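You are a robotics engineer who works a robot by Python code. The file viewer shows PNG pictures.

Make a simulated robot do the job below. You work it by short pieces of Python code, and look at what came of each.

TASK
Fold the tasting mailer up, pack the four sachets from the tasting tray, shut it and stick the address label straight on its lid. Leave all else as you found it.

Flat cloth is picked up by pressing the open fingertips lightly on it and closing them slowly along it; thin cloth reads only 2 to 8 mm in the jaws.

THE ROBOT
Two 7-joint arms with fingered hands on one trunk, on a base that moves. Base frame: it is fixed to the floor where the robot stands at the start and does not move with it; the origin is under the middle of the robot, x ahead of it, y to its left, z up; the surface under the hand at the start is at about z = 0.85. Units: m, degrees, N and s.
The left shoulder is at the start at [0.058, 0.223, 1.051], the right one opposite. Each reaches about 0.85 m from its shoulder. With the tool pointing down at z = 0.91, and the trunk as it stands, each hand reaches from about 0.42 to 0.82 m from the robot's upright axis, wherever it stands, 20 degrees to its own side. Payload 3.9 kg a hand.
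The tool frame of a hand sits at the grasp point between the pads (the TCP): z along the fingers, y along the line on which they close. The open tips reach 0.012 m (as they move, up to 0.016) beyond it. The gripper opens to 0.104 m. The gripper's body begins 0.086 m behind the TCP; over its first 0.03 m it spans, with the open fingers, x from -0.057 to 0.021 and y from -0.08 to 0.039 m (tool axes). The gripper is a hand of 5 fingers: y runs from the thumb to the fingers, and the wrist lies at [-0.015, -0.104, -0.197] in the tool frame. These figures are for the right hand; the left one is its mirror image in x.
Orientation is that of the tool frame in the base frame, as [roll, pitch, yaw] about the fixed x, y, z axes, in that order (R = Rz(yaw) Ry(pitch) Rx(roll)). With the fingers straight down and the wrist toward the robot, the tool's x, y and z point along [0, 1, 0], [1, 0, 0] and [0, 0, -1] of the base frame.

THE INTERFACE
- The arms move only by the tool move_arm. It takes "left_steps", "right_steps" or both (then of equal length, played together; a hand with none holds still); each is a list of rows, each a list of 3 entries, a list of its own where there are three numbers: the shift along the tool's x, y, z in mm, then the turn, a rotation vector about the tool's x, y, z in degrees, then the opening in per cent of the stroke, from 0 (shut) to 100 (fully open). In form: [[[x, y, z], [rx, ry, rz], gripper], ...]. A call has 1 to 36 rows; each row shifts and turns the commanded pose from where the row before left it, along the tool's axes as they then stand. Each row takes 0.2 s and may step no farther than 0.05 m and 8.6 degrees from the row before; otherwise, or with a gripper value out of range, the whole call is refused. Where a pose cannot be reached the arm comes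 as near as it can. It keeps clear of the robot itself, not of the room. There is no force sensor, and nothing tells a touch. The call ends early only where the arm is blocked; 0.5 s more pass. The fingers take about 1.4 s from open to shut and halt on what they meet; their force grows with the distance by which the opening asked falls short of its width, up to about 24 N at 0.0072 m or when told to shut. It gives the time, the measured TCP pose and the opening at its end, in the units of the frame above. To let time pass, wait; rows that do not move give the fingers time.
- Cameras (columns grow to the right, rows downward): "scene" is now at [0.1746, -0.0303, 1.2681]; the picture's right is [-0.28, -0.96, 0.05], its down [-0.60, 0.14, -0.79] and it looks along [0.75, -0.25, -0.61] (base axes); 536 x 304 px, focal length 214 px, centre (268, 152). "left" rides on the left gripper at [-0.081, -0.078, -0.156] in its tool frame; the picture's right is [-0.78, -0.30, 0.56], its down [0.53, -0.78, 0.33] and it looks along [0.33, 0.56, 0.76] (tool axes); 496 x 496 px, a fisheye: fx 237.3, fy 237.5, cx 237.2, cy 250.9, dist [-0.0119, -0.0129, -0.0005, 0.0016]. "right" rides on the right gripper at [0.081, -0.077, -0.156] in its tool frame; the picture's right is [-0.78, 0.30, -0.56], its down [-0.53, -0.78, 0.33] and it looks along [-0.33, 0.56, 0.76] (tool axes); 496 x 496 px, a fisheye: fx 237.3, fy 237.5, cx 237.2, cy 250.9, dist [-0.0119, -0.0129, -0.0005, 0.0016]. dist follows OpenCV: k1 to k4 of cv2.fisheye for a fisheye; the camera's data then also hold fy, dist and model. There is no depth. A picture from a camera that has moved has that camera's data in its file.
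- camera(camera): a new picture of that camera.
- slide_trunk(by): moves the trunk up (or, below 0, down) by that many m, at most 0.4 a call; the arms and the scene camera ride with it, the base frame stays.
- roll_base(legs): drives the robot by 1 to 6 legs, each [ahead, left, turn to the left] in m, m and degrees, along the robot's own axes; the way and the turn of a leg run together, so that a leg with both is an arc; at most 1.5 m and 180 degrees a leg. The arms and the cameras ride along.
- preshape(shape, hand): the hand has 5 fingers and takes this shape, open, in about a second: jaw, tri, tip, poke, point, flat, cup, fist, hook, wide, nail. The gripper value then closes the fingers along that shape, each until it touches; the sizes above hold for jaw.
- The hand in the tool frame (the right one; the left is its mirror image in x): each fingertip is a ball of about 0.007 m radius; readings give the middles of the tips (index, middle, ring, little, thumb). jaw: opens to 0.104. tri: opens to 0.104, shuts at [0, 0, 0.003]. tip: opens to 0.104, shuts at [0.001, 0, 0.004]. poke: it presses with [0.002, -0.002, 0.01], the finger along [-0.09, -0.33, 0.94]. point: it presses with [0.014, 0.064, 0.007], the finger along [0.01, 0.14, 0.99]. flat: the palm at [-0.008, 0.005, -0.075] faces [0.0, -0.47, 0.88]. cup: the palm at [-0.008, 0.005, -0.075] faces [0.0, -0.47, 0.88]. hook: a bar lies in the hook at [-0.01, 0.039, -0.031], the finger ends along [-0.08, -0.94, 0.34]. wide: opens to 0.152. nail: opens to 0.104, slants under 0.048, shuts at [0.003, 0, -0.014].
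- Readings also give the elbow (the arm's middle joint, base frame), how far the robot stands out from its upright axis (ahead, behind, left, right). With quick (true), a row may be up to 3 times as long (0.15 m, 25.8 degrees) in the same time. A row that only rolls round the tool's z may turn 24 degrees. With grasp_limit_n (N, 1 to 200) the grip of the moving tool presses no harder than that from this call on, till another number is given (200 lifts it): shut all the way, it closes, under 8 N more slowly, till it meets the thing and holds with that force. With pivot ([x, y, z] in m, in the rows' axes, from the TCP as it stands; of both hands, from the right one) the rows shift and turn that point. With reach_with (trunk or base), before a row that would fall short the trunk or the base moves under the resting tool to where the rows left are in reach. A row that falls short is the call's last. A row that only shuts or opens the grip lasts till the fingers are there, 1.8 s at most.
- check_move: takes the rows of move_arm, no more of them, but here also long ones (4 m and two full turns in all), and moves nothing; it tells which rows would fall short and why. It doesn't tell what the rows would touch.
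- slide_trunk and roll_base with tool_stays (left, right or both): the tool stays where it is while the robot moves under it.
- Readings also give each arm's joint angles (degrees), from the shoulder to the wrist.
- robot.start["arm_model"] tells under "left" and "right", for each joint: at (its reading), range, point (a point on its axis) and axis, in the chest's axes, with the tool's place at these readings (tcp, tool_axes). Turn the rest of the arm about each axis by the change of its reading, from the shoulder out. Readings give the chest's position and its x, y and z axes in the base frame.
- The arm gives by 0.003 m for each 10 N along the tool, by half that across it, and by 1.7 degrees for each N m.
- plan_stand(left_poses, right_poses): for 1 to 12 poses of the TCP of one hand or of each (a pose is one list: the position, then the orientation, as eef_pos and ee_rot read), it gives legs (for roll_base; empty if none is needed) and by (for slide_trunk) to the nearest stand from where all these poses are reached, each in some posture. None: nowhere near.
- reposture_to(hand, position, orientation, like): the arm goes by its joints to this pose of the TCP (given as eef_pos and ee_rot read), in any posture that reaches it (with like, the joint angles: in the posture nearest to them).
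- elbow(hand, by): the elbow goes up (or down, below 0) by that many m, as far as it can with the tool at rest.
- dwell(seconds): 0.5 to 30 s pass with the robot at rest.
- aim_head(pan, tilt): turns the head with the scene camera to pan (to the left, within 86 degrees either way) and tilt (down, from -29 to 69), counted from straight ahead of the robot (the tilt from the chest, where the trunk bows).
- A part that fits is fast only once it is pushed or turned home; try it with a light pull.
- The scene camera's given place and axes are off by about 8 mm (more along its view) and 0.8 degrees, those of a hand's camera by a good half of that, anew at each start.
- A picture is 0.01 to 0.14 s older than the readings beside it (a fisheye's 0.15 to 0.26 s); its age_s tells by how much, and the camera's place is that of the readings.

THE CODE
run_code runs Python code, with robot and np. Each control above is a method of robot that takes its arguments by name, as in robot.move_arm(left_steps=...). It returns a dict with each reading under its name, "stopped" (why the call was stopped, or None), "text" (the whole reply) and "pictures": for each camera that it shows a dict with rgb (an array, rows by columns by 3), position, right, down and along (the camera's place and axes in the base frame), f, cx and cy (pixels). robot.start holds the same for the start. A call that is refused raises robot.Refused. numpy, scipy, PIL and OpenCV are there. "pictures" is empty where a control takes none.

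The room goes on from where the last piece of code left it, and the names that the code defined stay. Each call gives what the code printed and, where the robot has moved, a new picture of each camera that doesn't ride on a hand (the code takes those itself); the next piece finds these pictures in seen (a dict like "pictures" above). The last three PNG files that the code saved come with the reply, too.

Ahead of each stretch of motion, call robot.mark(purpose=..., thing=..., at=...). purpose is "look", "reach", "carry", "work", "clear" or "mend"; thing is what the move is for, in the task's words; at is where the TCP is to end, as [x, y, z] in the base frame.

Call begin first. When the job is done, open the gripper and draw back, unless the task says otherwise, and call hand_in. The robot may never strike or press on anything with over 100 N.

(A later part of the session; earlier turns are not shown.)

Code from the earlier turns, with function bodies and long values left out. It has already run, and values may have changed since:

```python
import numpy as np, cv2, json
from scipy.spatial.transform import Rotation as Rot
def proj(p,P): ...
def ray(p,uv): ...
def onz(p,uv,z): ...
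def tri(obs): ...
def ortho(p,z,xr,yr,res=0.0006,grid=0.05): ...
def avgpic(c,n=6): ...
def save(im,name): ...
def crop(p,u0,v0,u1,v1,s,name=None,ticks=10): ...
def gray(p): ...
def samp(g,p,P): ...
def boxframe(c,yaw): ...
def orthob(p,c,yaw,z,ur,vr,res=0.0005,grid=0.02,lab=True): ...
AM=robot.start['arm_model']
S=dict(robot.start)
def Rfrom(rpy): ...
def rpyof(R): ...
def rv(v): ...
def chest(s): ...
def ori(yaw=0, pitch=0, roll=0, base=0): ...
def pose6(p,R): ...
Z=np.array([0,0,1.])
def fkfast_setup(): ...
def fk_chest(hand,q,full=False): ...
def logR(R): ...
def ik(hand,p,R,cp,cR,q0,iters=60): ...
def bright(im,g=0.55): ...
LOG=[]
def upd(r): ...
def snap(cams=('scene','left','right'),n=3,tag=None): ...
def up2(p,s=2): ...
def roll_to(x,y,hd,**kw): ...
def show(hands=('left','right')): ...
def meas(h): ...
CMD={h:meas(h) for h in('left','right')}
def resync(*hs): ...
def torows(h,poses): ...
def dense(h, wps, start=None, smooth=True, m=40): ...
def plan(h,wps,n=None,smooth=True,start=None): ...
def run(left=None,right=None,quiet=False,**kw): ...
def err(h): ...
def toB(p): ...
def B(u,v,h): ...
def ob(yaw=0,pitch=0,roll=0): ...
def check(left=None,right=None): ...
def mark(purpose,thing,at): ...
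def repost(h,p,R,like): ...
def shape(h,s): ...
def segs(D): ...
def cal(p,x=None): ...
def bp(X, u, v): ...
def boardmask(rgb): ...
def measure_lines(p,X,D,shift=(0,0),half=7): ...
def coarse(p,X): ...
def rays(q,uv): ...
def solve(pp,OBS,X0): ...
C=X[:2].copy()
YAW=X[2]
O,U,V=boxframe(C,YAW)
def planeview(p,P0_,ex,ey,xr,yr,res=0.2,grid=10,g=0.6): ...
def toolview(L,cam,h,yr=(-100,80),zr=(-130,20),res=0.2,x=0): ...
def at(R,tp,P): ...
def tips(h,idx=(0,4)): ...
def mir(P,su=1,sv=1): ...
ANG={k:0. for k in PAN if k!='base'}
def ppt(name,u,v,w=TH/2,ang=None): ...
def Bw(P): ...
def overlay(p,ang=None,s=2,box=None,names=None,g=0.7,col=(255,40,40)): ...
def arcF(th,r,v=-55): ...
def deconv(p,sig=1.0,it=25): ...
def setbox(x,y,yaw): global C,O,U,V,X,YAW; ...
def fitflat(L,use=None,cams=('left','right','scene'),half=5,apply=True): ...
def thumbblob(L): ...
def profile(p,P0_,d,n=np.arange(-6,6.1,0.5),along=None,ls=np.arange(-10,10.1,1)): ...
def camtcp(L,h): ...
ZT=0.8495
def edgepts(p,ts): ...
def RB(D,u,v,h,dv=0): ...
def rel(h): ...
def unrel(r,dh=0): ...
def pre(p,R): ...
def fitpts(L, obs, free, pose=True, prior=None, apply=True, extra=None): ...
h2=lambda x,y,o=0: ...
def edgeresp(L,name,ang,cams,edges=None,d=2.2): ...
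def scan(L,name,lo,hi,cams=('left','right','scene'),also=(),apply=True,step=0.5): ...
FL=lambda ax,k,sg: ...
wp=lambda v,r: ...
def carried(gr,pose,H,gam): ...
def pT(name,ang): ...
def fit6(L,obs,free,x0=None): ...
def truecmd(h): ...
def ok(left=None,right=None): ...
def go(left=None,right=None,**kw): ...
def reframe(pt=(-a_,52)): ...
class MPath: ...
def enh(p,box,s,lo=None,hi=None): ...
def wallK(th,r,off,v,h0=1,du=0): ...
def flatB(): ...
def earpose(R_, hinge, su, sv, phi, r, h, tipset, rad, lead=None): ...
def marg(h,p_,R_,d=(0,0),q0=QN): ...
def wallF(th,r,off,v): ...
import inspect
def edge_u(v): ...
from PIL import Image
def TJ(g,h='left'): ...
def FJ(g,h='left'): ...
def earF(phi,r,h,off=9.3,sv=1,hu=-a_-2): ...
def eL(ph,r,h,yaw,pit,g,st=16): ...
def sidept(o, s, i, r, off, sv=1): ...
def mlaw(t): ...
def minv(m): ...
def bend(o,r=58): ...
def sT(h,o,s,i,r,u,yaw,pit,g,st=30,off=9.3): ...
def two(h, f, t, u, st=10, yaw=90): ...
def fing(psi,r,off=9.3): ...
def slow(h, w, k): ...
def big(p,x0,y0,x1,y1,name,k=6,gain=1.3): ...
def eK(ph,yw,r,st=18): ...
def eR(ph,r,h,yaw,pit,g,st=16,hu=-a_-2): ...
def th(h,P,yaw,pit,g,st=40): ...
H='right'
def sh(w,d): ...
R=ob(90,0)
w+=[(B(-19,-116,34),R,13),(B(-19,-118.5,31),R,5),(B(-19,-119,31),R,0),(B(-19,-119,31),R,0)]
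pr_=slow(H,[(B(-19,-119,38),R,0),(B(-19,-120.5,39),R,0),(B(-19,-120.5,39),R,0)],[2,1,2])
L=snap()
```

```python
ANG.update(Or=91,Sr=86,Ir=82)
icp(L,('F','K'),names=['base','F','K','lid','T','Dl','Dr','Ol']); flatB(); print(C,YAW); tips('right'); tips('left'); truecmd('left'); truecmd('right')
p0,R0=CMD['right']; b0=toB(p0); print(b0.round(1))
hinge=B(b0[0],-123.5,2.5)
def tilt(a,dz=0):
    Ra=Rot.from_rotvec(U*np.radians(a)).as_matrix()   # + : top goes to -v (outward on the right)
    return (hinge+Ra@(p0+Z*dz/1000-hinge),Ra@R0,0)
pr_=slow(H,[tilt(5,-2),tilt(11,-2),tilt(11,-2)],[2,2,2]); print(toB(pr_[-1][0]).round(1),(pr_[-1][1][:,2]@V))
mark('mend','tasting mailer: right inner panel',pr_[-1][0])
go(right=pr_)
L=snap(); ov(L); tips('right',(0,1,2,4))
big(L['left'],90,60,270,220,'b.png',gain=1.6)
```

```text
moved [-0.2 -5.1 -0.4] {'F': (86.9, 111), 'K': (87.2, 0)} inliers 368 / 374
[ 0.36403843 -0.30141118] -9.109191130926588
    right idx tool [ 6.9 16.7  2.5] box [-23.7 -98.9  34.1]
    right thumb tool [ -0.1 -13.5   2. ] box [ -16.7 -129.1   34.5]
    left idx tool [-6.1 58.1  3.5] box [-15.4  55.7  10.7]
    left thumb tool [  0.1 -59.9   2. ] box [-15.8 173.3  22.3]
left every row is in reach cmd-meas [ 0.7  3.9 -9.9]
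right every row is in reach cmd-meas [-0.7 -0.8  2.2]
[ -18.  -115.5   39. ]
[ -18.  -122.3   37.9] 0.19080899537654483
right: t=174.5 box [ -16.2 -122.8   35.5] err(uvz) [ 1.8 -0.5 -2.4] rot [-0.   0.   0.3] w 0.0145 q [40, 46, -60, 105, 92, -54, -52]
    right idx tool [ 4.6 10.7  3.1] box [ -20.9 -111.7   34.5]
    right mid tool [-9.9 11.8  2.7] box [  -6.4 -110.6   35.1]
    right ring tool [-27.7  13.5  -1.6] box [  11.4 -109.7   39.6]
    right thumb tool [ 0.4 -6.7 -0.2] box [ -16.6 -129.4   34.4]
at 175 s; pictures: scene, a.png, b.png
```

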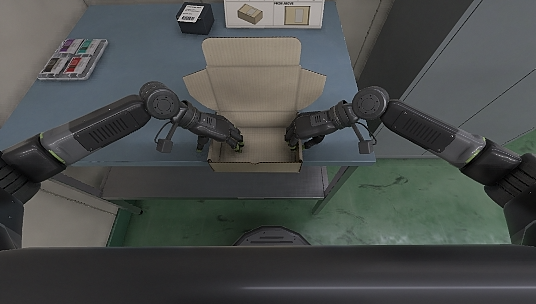

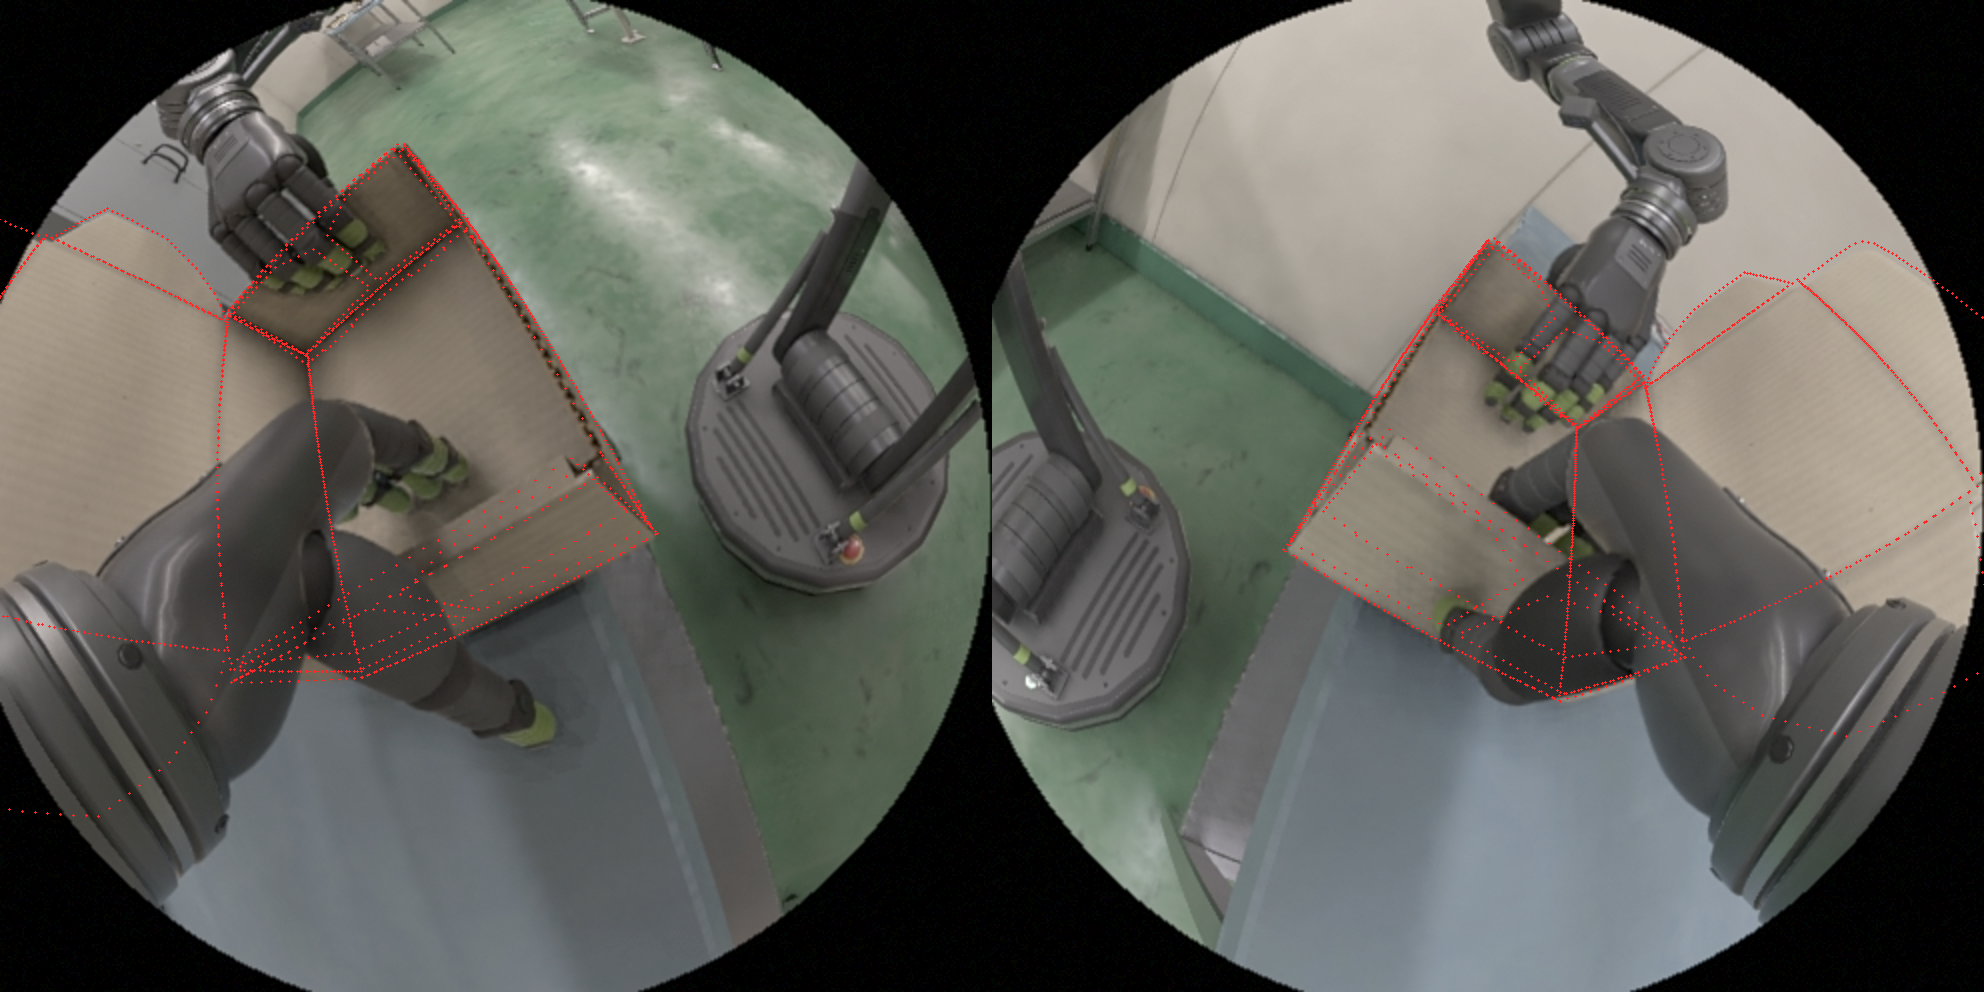

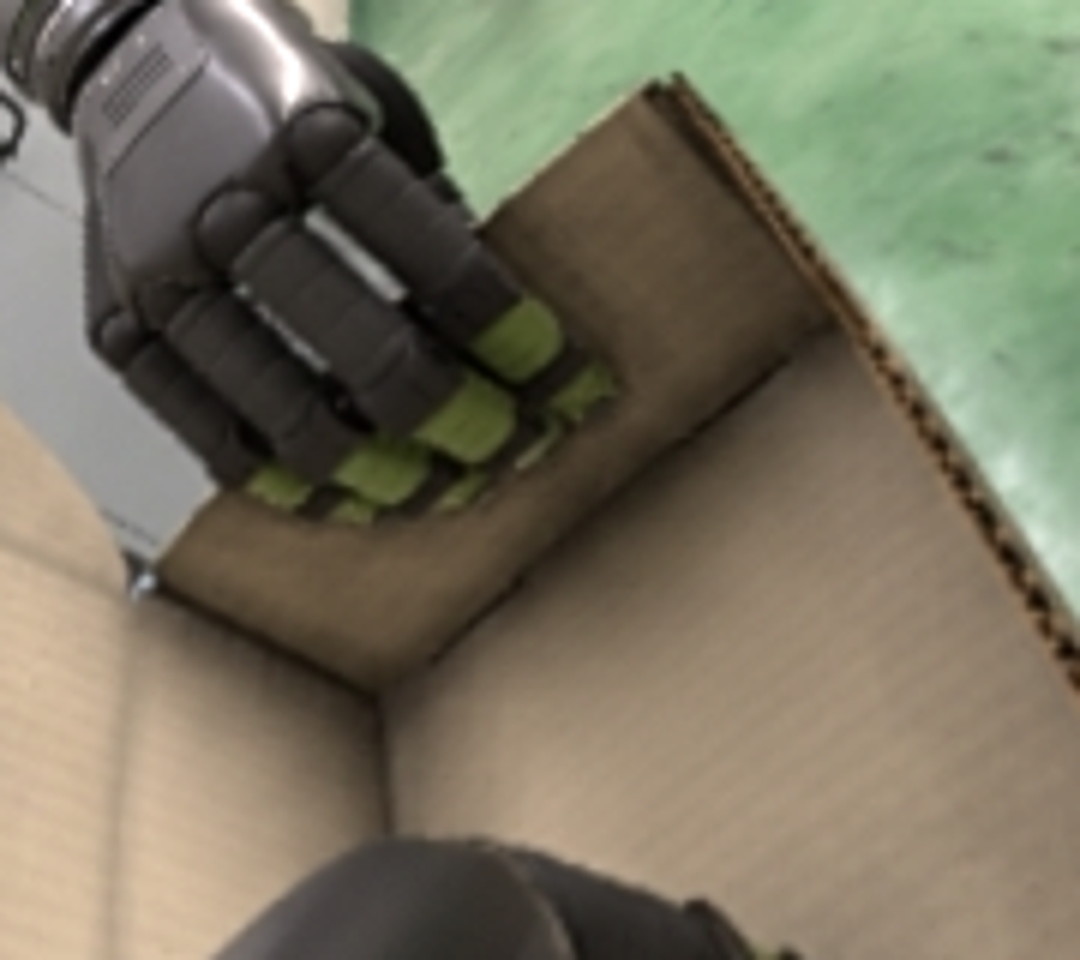

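```python
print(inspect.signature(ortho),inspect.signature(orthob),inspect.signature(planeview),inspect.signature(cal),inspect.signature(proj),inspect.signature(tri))
for i,l in enumerate(LOG):
    if 'scene' in l:
        s=l['S']; 
        k=(tuple(s['robot x, y, heading']),tuple(s['head pan, tilt']),round(s['chest position'][2],2))
        if i==0 or k!=kk: print(i,k)
        kk=k
import cv2
def top(p,x0,x1,y0,y1,z,res=1000,gain=1.2):
    xs=np.arange(x1,x0,-1/res); ys=np.arange(y1,y0,-1/res)
    Xg,Yg=np.meshgrid(xs,ys,indexing='ij'); P=np.stack([Xg,Yg,np.full_like(Xg,z)],-1).reshape(-1,3)
    uv=np.array(proj(cal(p),P)).reshape(len(xs),len(ys),-1)[...,:2].astype(np.float32)
    im=cv2.remap(np.clip(p['rgb']*gain,0,255).astype(np.uint8),uv[...,0],uv[...,1],cv2.INTER_CUBIC)
    im=np.ascontiguousarray(im)
    st=0.1 if (x1-x0)>0.45 else 0.05
    for x in np.arange(np.ceil(x0/st)*st,x1,st):
        r=int((x1-x)*res); cv2.line(im,(0,r),(12,r),(255,255,0),1); cv2.putText(im,f'{x:.2f}',(14,r+4),0,0.45,(255,255,0),1)
        for y in np.arange(np.ceil(y0/st)*st,y1,st): cv2.circle(im,(int((y1-y)*res),r),1,(255,255,0),-1)
    for y in np.arange(np.ceil(y0/st)*st,y1,st):
        c=int((y1-y)*res); cv2.line(im,(c,0),(c,12),(255,255,0),1); cv2.putText(im,f'{y:.2f}',(c-15,26),0,0.45,(255,255,0),1)
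    return im
Image.fromarray(top(L['scene'],0.25,1.3,-0.8,0.7,ZT,res=1000)).save('t.png')
```

```text
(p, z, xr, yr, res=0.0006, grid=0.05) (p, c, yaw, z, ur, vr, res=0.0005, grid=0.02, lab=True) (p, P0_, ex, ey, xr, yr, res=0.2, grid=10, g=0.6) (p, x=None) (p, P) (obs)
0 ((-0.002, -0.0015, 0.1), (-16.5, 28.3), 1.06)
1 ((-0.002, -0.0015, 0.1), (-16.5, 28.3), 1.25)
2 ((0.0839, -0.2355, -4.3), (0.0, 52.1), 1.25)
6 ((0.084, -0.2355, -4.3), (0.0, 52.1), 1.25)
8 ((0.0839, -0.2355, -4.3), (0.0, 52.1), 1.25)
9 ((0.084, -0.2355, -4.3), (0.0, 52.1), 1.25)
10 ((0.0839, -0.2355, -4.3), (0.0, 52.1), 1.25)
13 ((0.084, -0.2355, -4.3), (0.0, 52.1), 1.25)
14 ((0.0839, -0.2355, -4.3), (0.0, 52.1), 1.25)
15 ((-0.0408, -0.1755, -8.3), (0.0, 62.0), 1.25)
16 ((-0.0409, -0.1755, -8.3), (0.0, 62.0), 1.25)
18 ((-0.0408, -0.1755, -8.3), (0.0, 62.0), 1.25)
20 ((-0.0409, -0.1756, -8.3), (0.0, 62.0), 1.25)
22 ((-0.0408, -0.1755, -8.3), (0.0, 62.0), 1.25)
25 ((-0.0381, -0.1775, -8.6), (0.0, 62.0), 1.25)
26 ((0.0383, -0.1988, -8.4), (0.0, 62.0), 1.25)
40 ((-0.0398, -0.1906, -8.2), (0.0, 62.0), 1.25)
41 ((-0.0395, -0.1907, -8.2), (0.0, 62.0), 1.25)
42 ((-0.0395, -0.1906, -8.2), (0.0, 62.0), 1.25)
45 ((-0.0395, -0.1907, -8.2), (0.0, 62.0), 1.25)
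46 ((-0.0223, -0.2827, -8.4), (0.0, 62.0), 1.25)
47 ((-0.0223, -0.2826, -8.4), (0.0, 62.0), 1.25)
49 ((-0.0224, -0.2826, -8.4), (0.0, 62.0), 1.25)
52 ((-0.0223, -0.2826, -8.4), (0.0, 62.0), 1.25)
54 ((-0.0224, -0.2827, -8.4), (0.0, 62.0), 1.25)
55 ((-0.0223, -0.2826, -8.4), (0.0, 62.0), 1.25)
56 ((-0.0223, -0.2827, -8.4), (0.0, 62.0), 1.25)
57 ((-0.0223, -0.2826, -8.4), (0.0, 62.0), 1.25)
at 175 s; pictures: t.png
```

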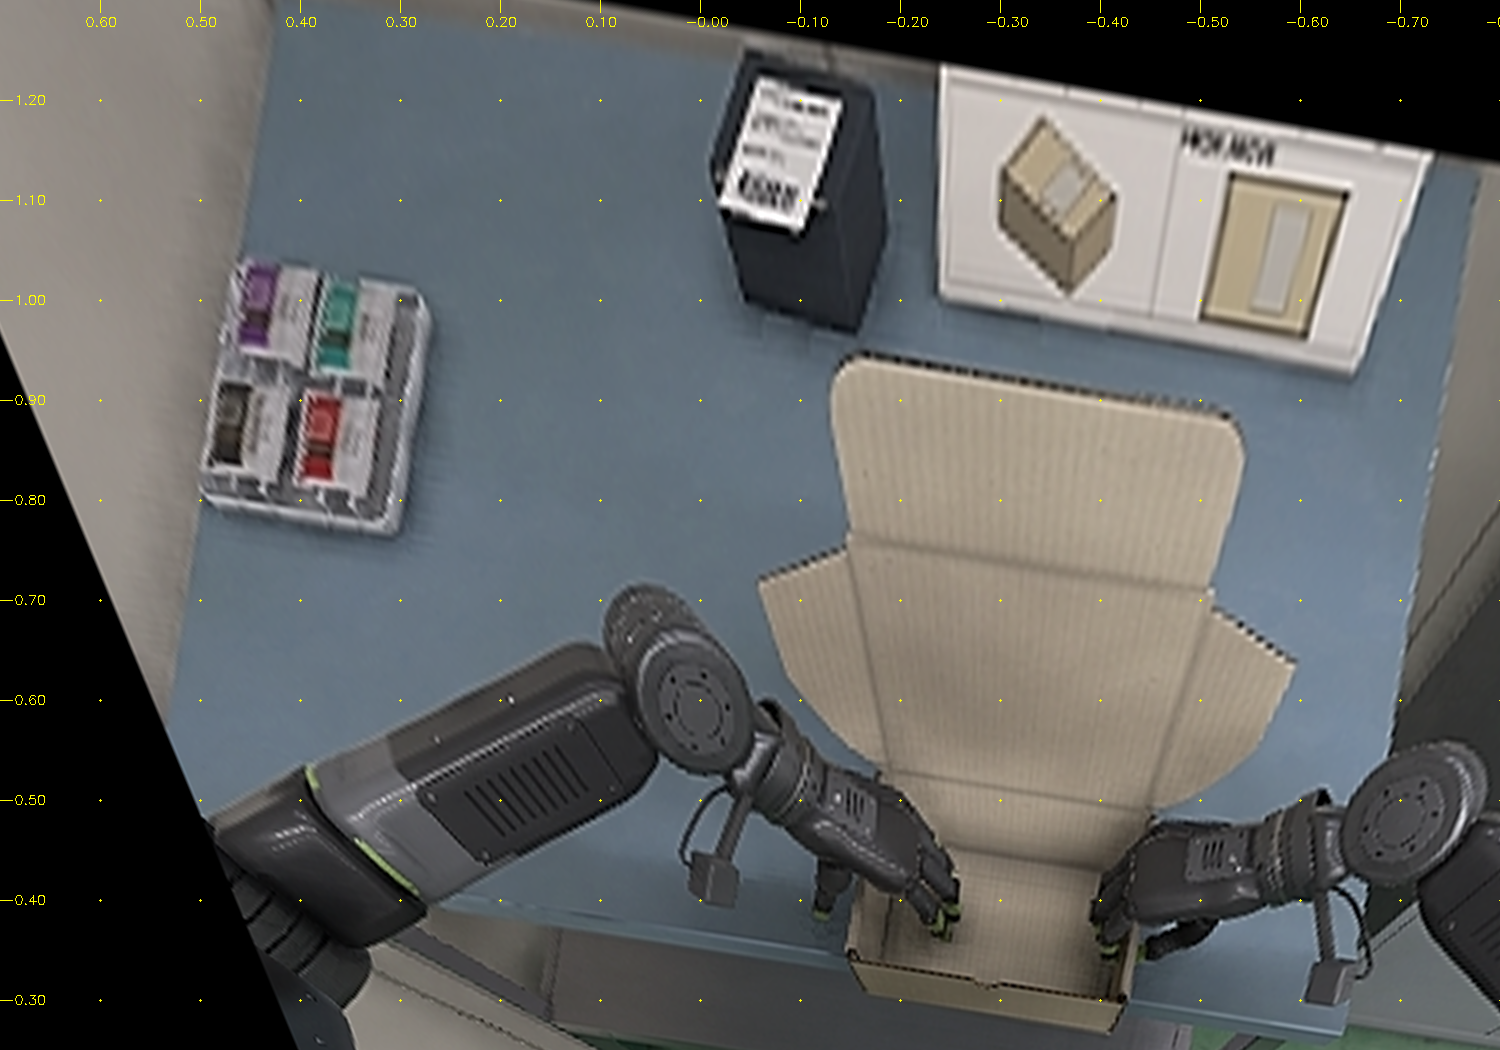

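```python
Pt=np.array([0.88,0.37,ZT+0.02])
c=[]
for i,l in enumerate(LOG):
    for cam in ('scene','left','right'):
        if cam in l:
            p=l[cam]; d=Pt-np.array(p['position']); dist=np.linalg.norm(d); ang=np.degrees(np.arccos(d@np.array(p['along'])/dist))
            uv=np.array(proj(cal(p),Pt[None])).ravel()[:2]
            hh,ww=p['rgb'].shape[:2]
            if 15<uv[0]<ww-15 and 15<uv[1]<hh-15 and ang<58: c.append((i,cam,round(dist,2),round(ang),uv.round(0),np.round(p['position'],2)))
for x in c:
    if x[1]!='scene' or x[0] in (0,1,2,15,26,40,46): print(x)
ims=[]
for i in (0,1,2,26):
    p=LOG[i]['scene']; uv=np.array(proj(cal(p),Pt[None])).ravel()[:2].astype(int)
    x0=max(0,uv[0]-55); y0=max(0,uv[1]-40); a=np.clip(p['rgb'][y0:y0+80,x0:x0+110]*1.2,0,255).astype(np.uint8)
    ims.append(np.array(Image.fromarray(a).resize((880,640),Image.LANCZOS)))
Image.fromarray(np.vstack([np.hstack(ims[:2]),np.hstack(ims[2:])])).save('t.png')
```

```text
(0, 'scene', np.float64(0.9), 42, array([ 79., 138.]), array([ 0.17, -0.03,  1.27]))
(0, 'left', np.float64(0.64), 21, array([152., 269.]), array([ 0.53, -0.03,  1.22]))
(1, 'scene', np.float64(1.08), 37, array([118., 212.]), array([ 0.09, -0.03,  1.48]))
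(1, 'left', np.float64(0.76), 13, array([199., 286.]), array([ 0.52, -0.03,  1.41]))
(1, 'right', np.float64(1.0), 57, array([ 59., 100.]), array([ 0.34, -0.24,  1.45]))
(2, 'scene', np.float64(1.11), 38, array([106., 110.]), array([ 0.16, -0.24,  1.45]))
(2, 'left', np.float64(0.91), 32, array([153., 353.]), array([ 0.61, -0.31,  1.41]))
(15, 'scene', np.float64(1.17), 43, array([101.,  50.]), array([ 0.02, -0.18,  1.43]))
(26, 'scene', np.float64(1.12), 43, array([90., 64.]), array([ 0.1 , -0.21,  1.43]))
(31, 'right', np.float64(0.98), 40, array([390., 188.]), array([ 0.36, -0.44,  1.02]))
(32, 'right', np.float64(0.98), 40, array([390., 188.]), array([ 0.36, -0.44,  1.02]))
(33, 'right', np.float64(0.98), 40, array([390., 189.]), array([ 0.36, -0.44,  1.02]))
(34, 'right', np.float64(0.98), 40, array([390., 189.]), array([ 0.36, -0.44,  1.02]))
(35, 'right', np.float64(0.98), 40, array([388., 188.]), array([ 0.36, -0.44,  1.02]))
(36, 'right', np.float64(0.98), 40, array([390., 189.]), array([ 0.36, -0.44,  1.02]))
(37, 'right', np.float64(0.98), 40, array([390., 189.]), array([ 0.36, -0.44,  1.02]))
(38, 'right', np.float64(0.98), 40, array([390., 189.]), array([ 0.36, -0.44,  1.02]))
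(39, 'right', np.float64(1.0), 39, array([367., 158.]), array([ 0.28, -0.42,  1.03]))
(40, 'scene', np.float64(1.17), 43, array([98., 51.]), array([ 0.02, -0.2 ,  1.43]))
(40, 'right', np.float64(1.04), 39, array([377., 171.]), array([ 0.2 , -0.41,  1.03]))
(41, 'right', np.float64(1.01), 40, array([381., 170.]), array([ 0.26, -0.42,  1.02]))
(42, 'right', np.float64(1.01), 41, array([382., 169.]), array([ 0.26, -0.42,  1.02]))
(43, 'right', np.float64(1.01), 41, array([382., 169.]), array([ 0.26, -0.42,  1.02]))
(44, 'right', np.float64(1.01), 41, array([382., 169.]), array([ 0.26, -0.42,  1.02]))
(45, 'right', np.float64(1.01), 41, array([382., 169.]), array([ 0.26, -0.42,  1.02]))
(46, 'scene', np.float64(1.21), 46, array([73., 57.]), array([ 0.04, -0.29,  1.44]))
(46, 'right', np.float64(1.14), 23, array([312., 193.]), array([ 0.26, -0.58,  1.01]))
(47, 'right', np.float64(1.14), 8, array([231., 220.]), array([ 0.35, -0.64,  0.93]))
(48, 'right', np.float64(1.15), 7, array([236., 224.]), array([ 0.32, -0.63,  0.93]))
(49, 'right', np.float64(1.15), 6, array([237., 224.]), array([ 0.31, -0.63,  0.93]))
(50, 'right', np.float64(1.08), 11, array([217., 211.]), array([ 0.21, -0.48,  0.93]))
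(51, 'right', np.float64(1.16), 7, array([210., 237.]), array([ 0.18, -0.54,  0.94]))
(52, 'right', np.float64(1.27), 9, array([260., 223.]), array([ 0.15, -0.67,  0.91]))
(53, 'right', np.float64(1.1), 9, array([275., 253.]), array([ 0.23, -0.49,  1.06]))
(54, 'right', np.float64(1.09), 26, array([327., 192.]), array([ 0.23, -0.49,  1.05]))
(55, 'right', np.float64(1.07), 40, array([371., 156.]), array([ 0.24, -0.47,  1.04]))
(56, 'right', np.float64(1.08), 40, array([372., 155.]), array([ 0.24, -0.48,  1.04]))
(57, 'right', np.float64(1.1), 32, array([345., 176.]), array([ 0.23, -0.51,  1.02]))
at 175 s; pictures: t.png
```

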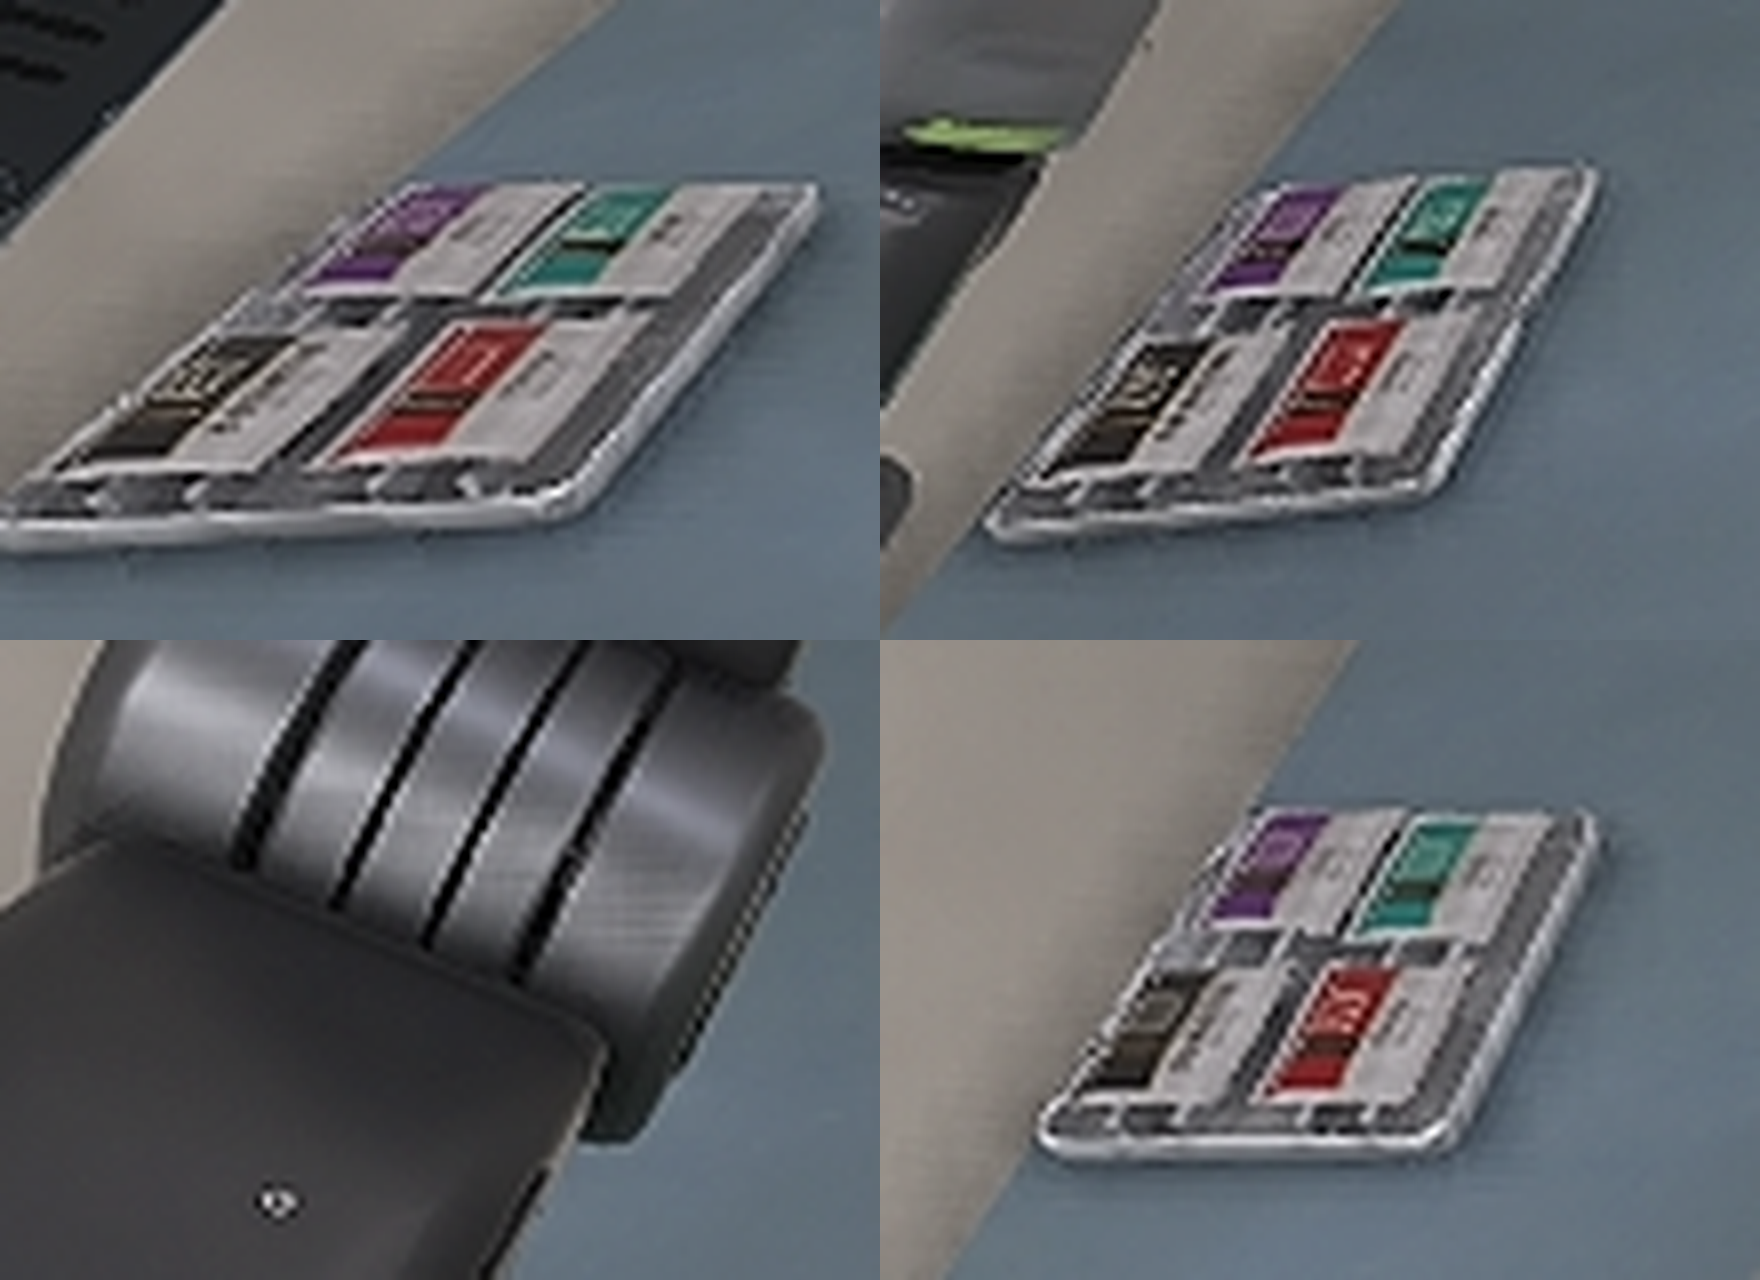

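```python
ims=[]
for i,cam,Pq in ((0,'left',Pt),(1,'left',Pt),(0,'left',np.array([1.02,-0.1,0.9])),(2,'left',np.array([1.02,-0.1,0.9]))):
    p=LOG[i][cam]; uv=np.array(proj(cal(p),Pq[None])).ravel()[:2].astype(int)
    x0=max(0,uv[0]-55); y0=max(0,uv[1]-50); print(i,cam,x0,y0); a=np.clip(p['rgb'][y0:y0+100,x0:x0+110]*1.2,0,255).astype(np.uint8)
    ims.append(np.array(Image.fromarray(a).resize((880,800),Image.LANCZOS)))
Image.fromarray(np.vstack([np.hstack(ims[:2]),np.hstack(ims[2:])])).save('t.png')
```

```text
0 left 96 218
1 left 144 235
0 left 217 63
2 left 175 193
at 175 s; pictures: t.png
```

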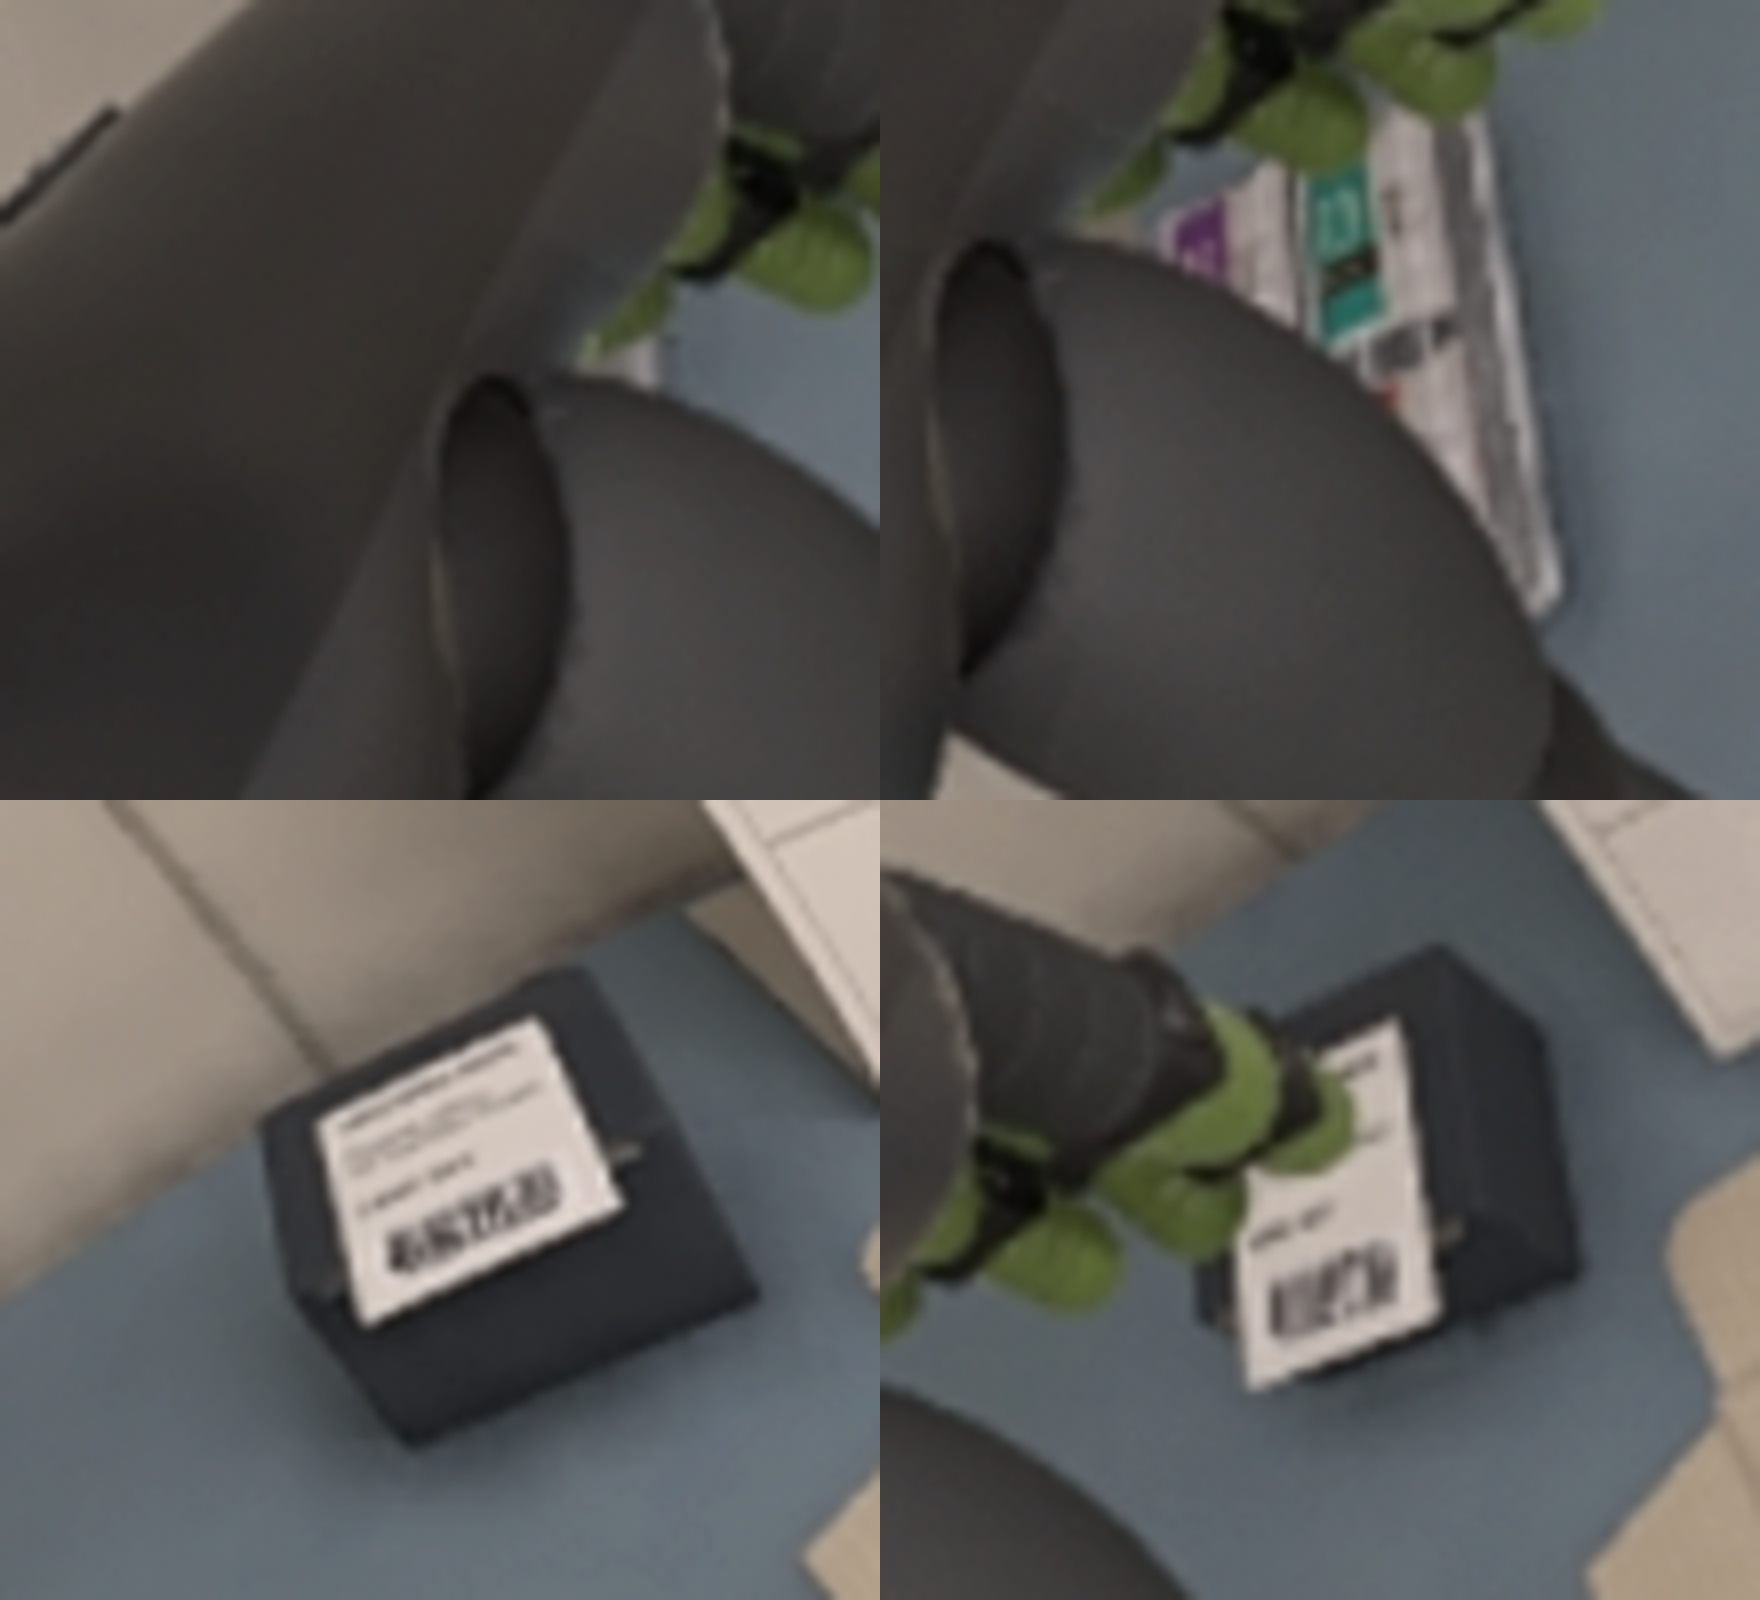

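```python
def px(x,y,x0,y0,ox,oy,k=8): return np.array([x0+(x-ox+0.5)/k-0.5,y0+(y-oy+0.5)/k-0.5])
A=cal(LOG[0]['left']); Bc=cal(LOG[2]['left'])
lab={}
for n,a,b in (('FL',(365,1328),(1250,1392)),('FR',(624,1207),(1442,1310)),('BR',(535,1015),(1397,1017)),('dFRb',(760,1298),(1582,1275)),('dBRt',(578,966),(1438,945))):
    r=tri([(A,px(*a,217,63,0,800)),(Bc,px(*b,175,193,880,800))]); print(n,r); lab[n]=r
offs={}
for j,i in enumerate((0,1,2,26)):
    p=LOG[i]['scene']; uv=np.array(proj(cal(p),Pt[None])).ravel()[:2].astype(int); offs[i]=(max(0,uv[0]-55),max(0,uv[1]-40),880*(j%2),640*(j//2))
pts={'red near-left':{0:(325,462),1:(1250,457),26:(1263,1097)},'red band far-right':{0:(553,323),1:(1404,320),26:(1400,970)},'green band far-right':{0:(672,189),1:(1488,183),26:(1480,823)},'green near-left':{0:(495,293),1:(1362,290),26:(1352,930)},
 'purple far-right':{0:(470,187),1:(1334,188),26:(1330,817)},'tray near right':{0:(575,500),1:(1440,488),26:(1445,1135)}}
for n,d in pts.items(): print(n,tri([(cal(LOG[i]['scene']),px(*q,*offs[i])) for i,q in d.items()]))
Image.fromarray(np.hstack([top(LOG[i]['scene'],0.7,1.05,0.22,0.52,ZT+0.022,res=2500) for i in (0,1)])).save('t.png')
```

```text
FL (array([ 0.96092757, -0.05426042,  0.92211785]), [array([-0.2, -0. ]), array([0.1, 0. ])])
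FR (array([ 0.94121827, -0.12887423,  0.92006298]), [array([-0.2, -0.1]), array([0.1, 0. ])])
BR (array([ 1.04992536, -0.1631525 ,  0.92300315]), [array([-0.2, -0.1]), array([0.2, 0. ])])
dFRb (array([ 0.96462974, -0.15717644,  0.84976659]), [array([-0.4, -0.2]), array([0.3, 0.1])])
dBRt (array([ 1.06644259, -0.18855253,  0.9206127 ]), [array([-0.2, -0.1]), array([0.2, 0. ])])
red near-left (array([0.78999949, 0.37524665, 0.87181892]), [array([ 0.4, -0.5]), array([-0.4,  0.4]), array([0.1, 0. ])])
red band far-right (array([0.86427162, 0.32892221, 0.87457205]), [array([-0.3, -0.2]), array([-0. ,  0.2]), array([ 0.2, -0.1])])
green band far-right (array([0.97199649, 0.31475679, 0.8735066 ]), [array([ 0.3, -0.1]), array([-0.2,  0.1]), array([-0., -0.])])
green near-left (array([0.89412069, 0.35640581, 0.8753306 ]), [array([ 0.1, -0.5]), array([-0.4,  0.2]), array([0.4, 0.3])])
purple far-right (array([0.99769936, 0.39846525, 0.86997873]), [array([1. , 0.2]), array([-0.2,  0.2]), array([-0.6, -0.3])])
tray near right (array([0.75236349, 0.28985899, 0.86797612]), [array([ 0.3, -0.6]), array([-0.3, -0.3]), array([0.3, 0.8])])
at 175 s; pictures: t.png
```

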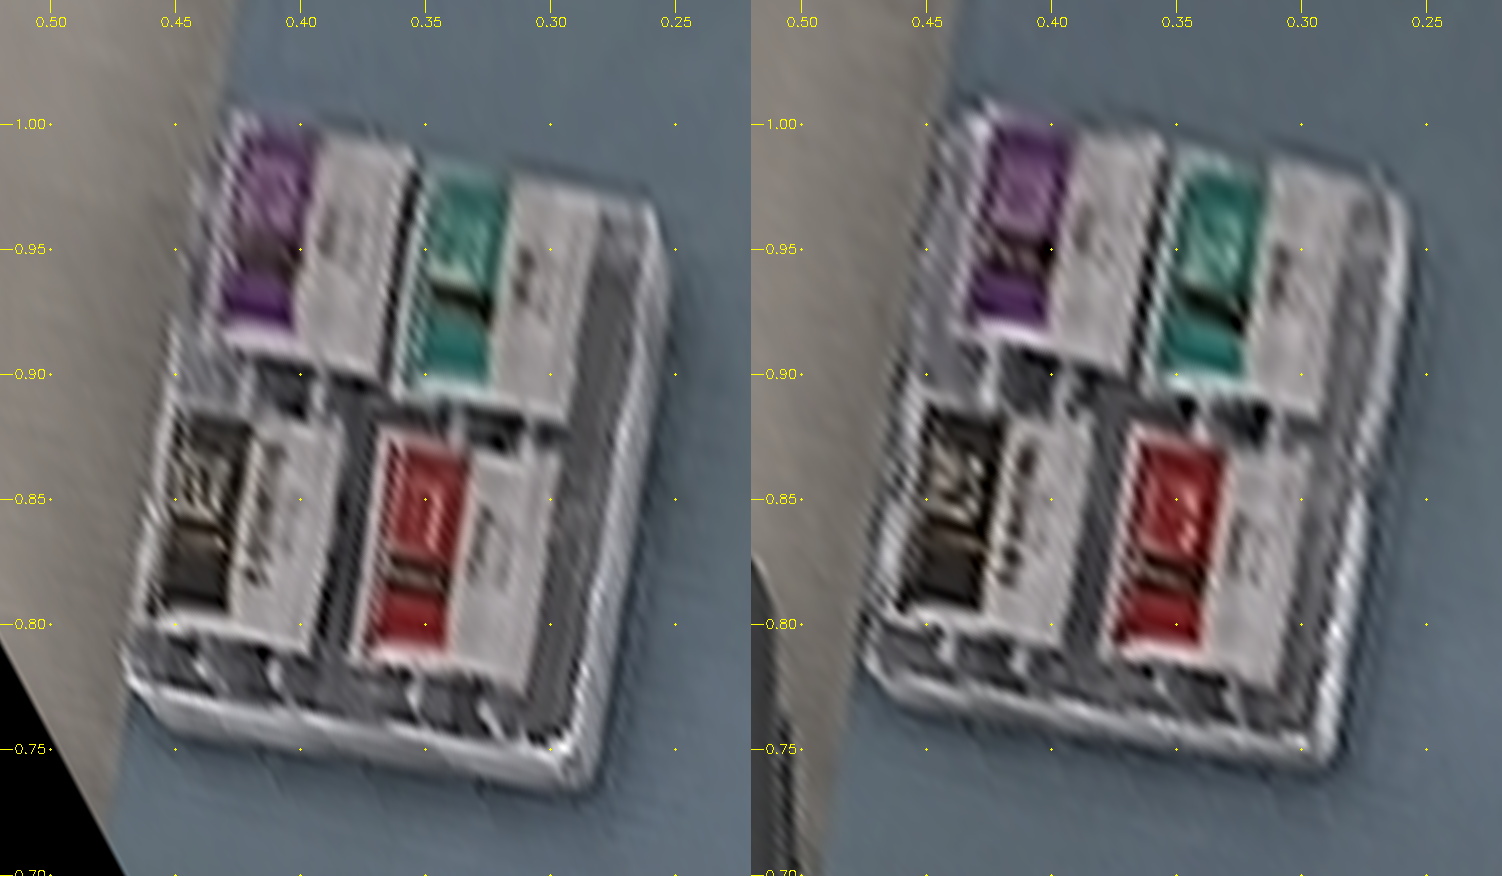

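```python
TA=np.array([np.cos(np.radians(-9)),np.sin(np.radians(-9)),0]); TB=np.array([-TA[1],TA[0],0]); TO=np.array([0.323,-0.27,0])
def Tw(a,b,h=0): return TO+TA*a+TB*b+Z*(ZT+h)
def toT(p): d=np.asarray(p)-TO; return np.array([d@TA,d@TB,np.asarray(p)[...,2]-ZT]).T
for i in (0,1,-1):
    s=LOG[i]['S']; print(s['robot x, y, heading'],s['chest position'],s['chest axes'],s['stands out'],s['left_elbow'],s['right_elbow'])
print('robot',toT(np.r_[S['robot x, y, heading'][:2],0]).round(3),'elbows',toT(S['left_elbow']).round(3),toT(S['right_elbow']).round(3))
r=robot.check_move(left_steps=[[[0,0,-10],[0,0,0],100]]); print(r['text'][:1500])
print(AM['left']['point'] if 'point' in AM['left'] else AM['left'].keys())
Image.fromarray(np.hstack([np.array(Image.fromarray(np.clip(LOG[i][c]['rgb'],0,255).astype(np.uint8)).resize((992,992),Image.BICUBIC)) for i,c in ((39,'right'),(46,'right'))])).save('t.png')
```

```text
[-0.002, -0.0015, 0.1] [0.0206, -0.0019, 1.0577] [[0.9857, 0.0002, -0.1686], [0.0, 1.0, 0.0014], [0.1686, -0.0014, 0.9857]] [0.679, 0.423, 0.359, 0.589] [0.3782, 0.2817, 1.0819] [0.2171, -0.509, 1.0771]
[-0.002, -0.0015, 0.1] [-0.0264, -0.003, 1.2504] [[1.0, 0.0, -0.0053], [0.0, 1.0, 0.0017], [0.0053, -0.0017, 1.0]] [0.679, 0.323, 0.306, 0.58] [0.3382, 0.2315, 1.2515] [0.1853, -0.4995, 1.2733]
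[-0.0223, -0.2826, -8.4] [-0.0515, -0.2777, 1.2523] [[0.9893, -0.1457, -0.0032], [0.1457, 0.9893, 0.0], [0.0031, -0.0004, 1.0]] [0.437, 0.322, 0.538, 0.523] [0.222, 0.1478, 1.1053] [0.0847, -0.7467, 1.0741]
robot [-0.339 -0.066 -0.85 ] elbows [-0.165  0.397  0.256] [-0.161 -0.508  0.225]
every row is in reach
left fingertips at the last pose, as now bent (base frame): [[0.358, -0.241, 0.86], [0.375, -0.245, 0.859], [0.391, -0.247, 0.863], [0.407, -0.248, 0.882], [0.376, -0.125, 0.876]]
[[0.0377, 0.1551, 0.0001], [0.0377, 0.2246, 0.0], [0.1306, 0.2472, 0.0228], [0.3483, 0.284, 0.0879], [0.3882, 0.2195, 0.1512], [0.434, 0.0665, 0.2807], [0.474, 0.0664, 0.243]]
at 175 s; pictures: scene, t.png
```

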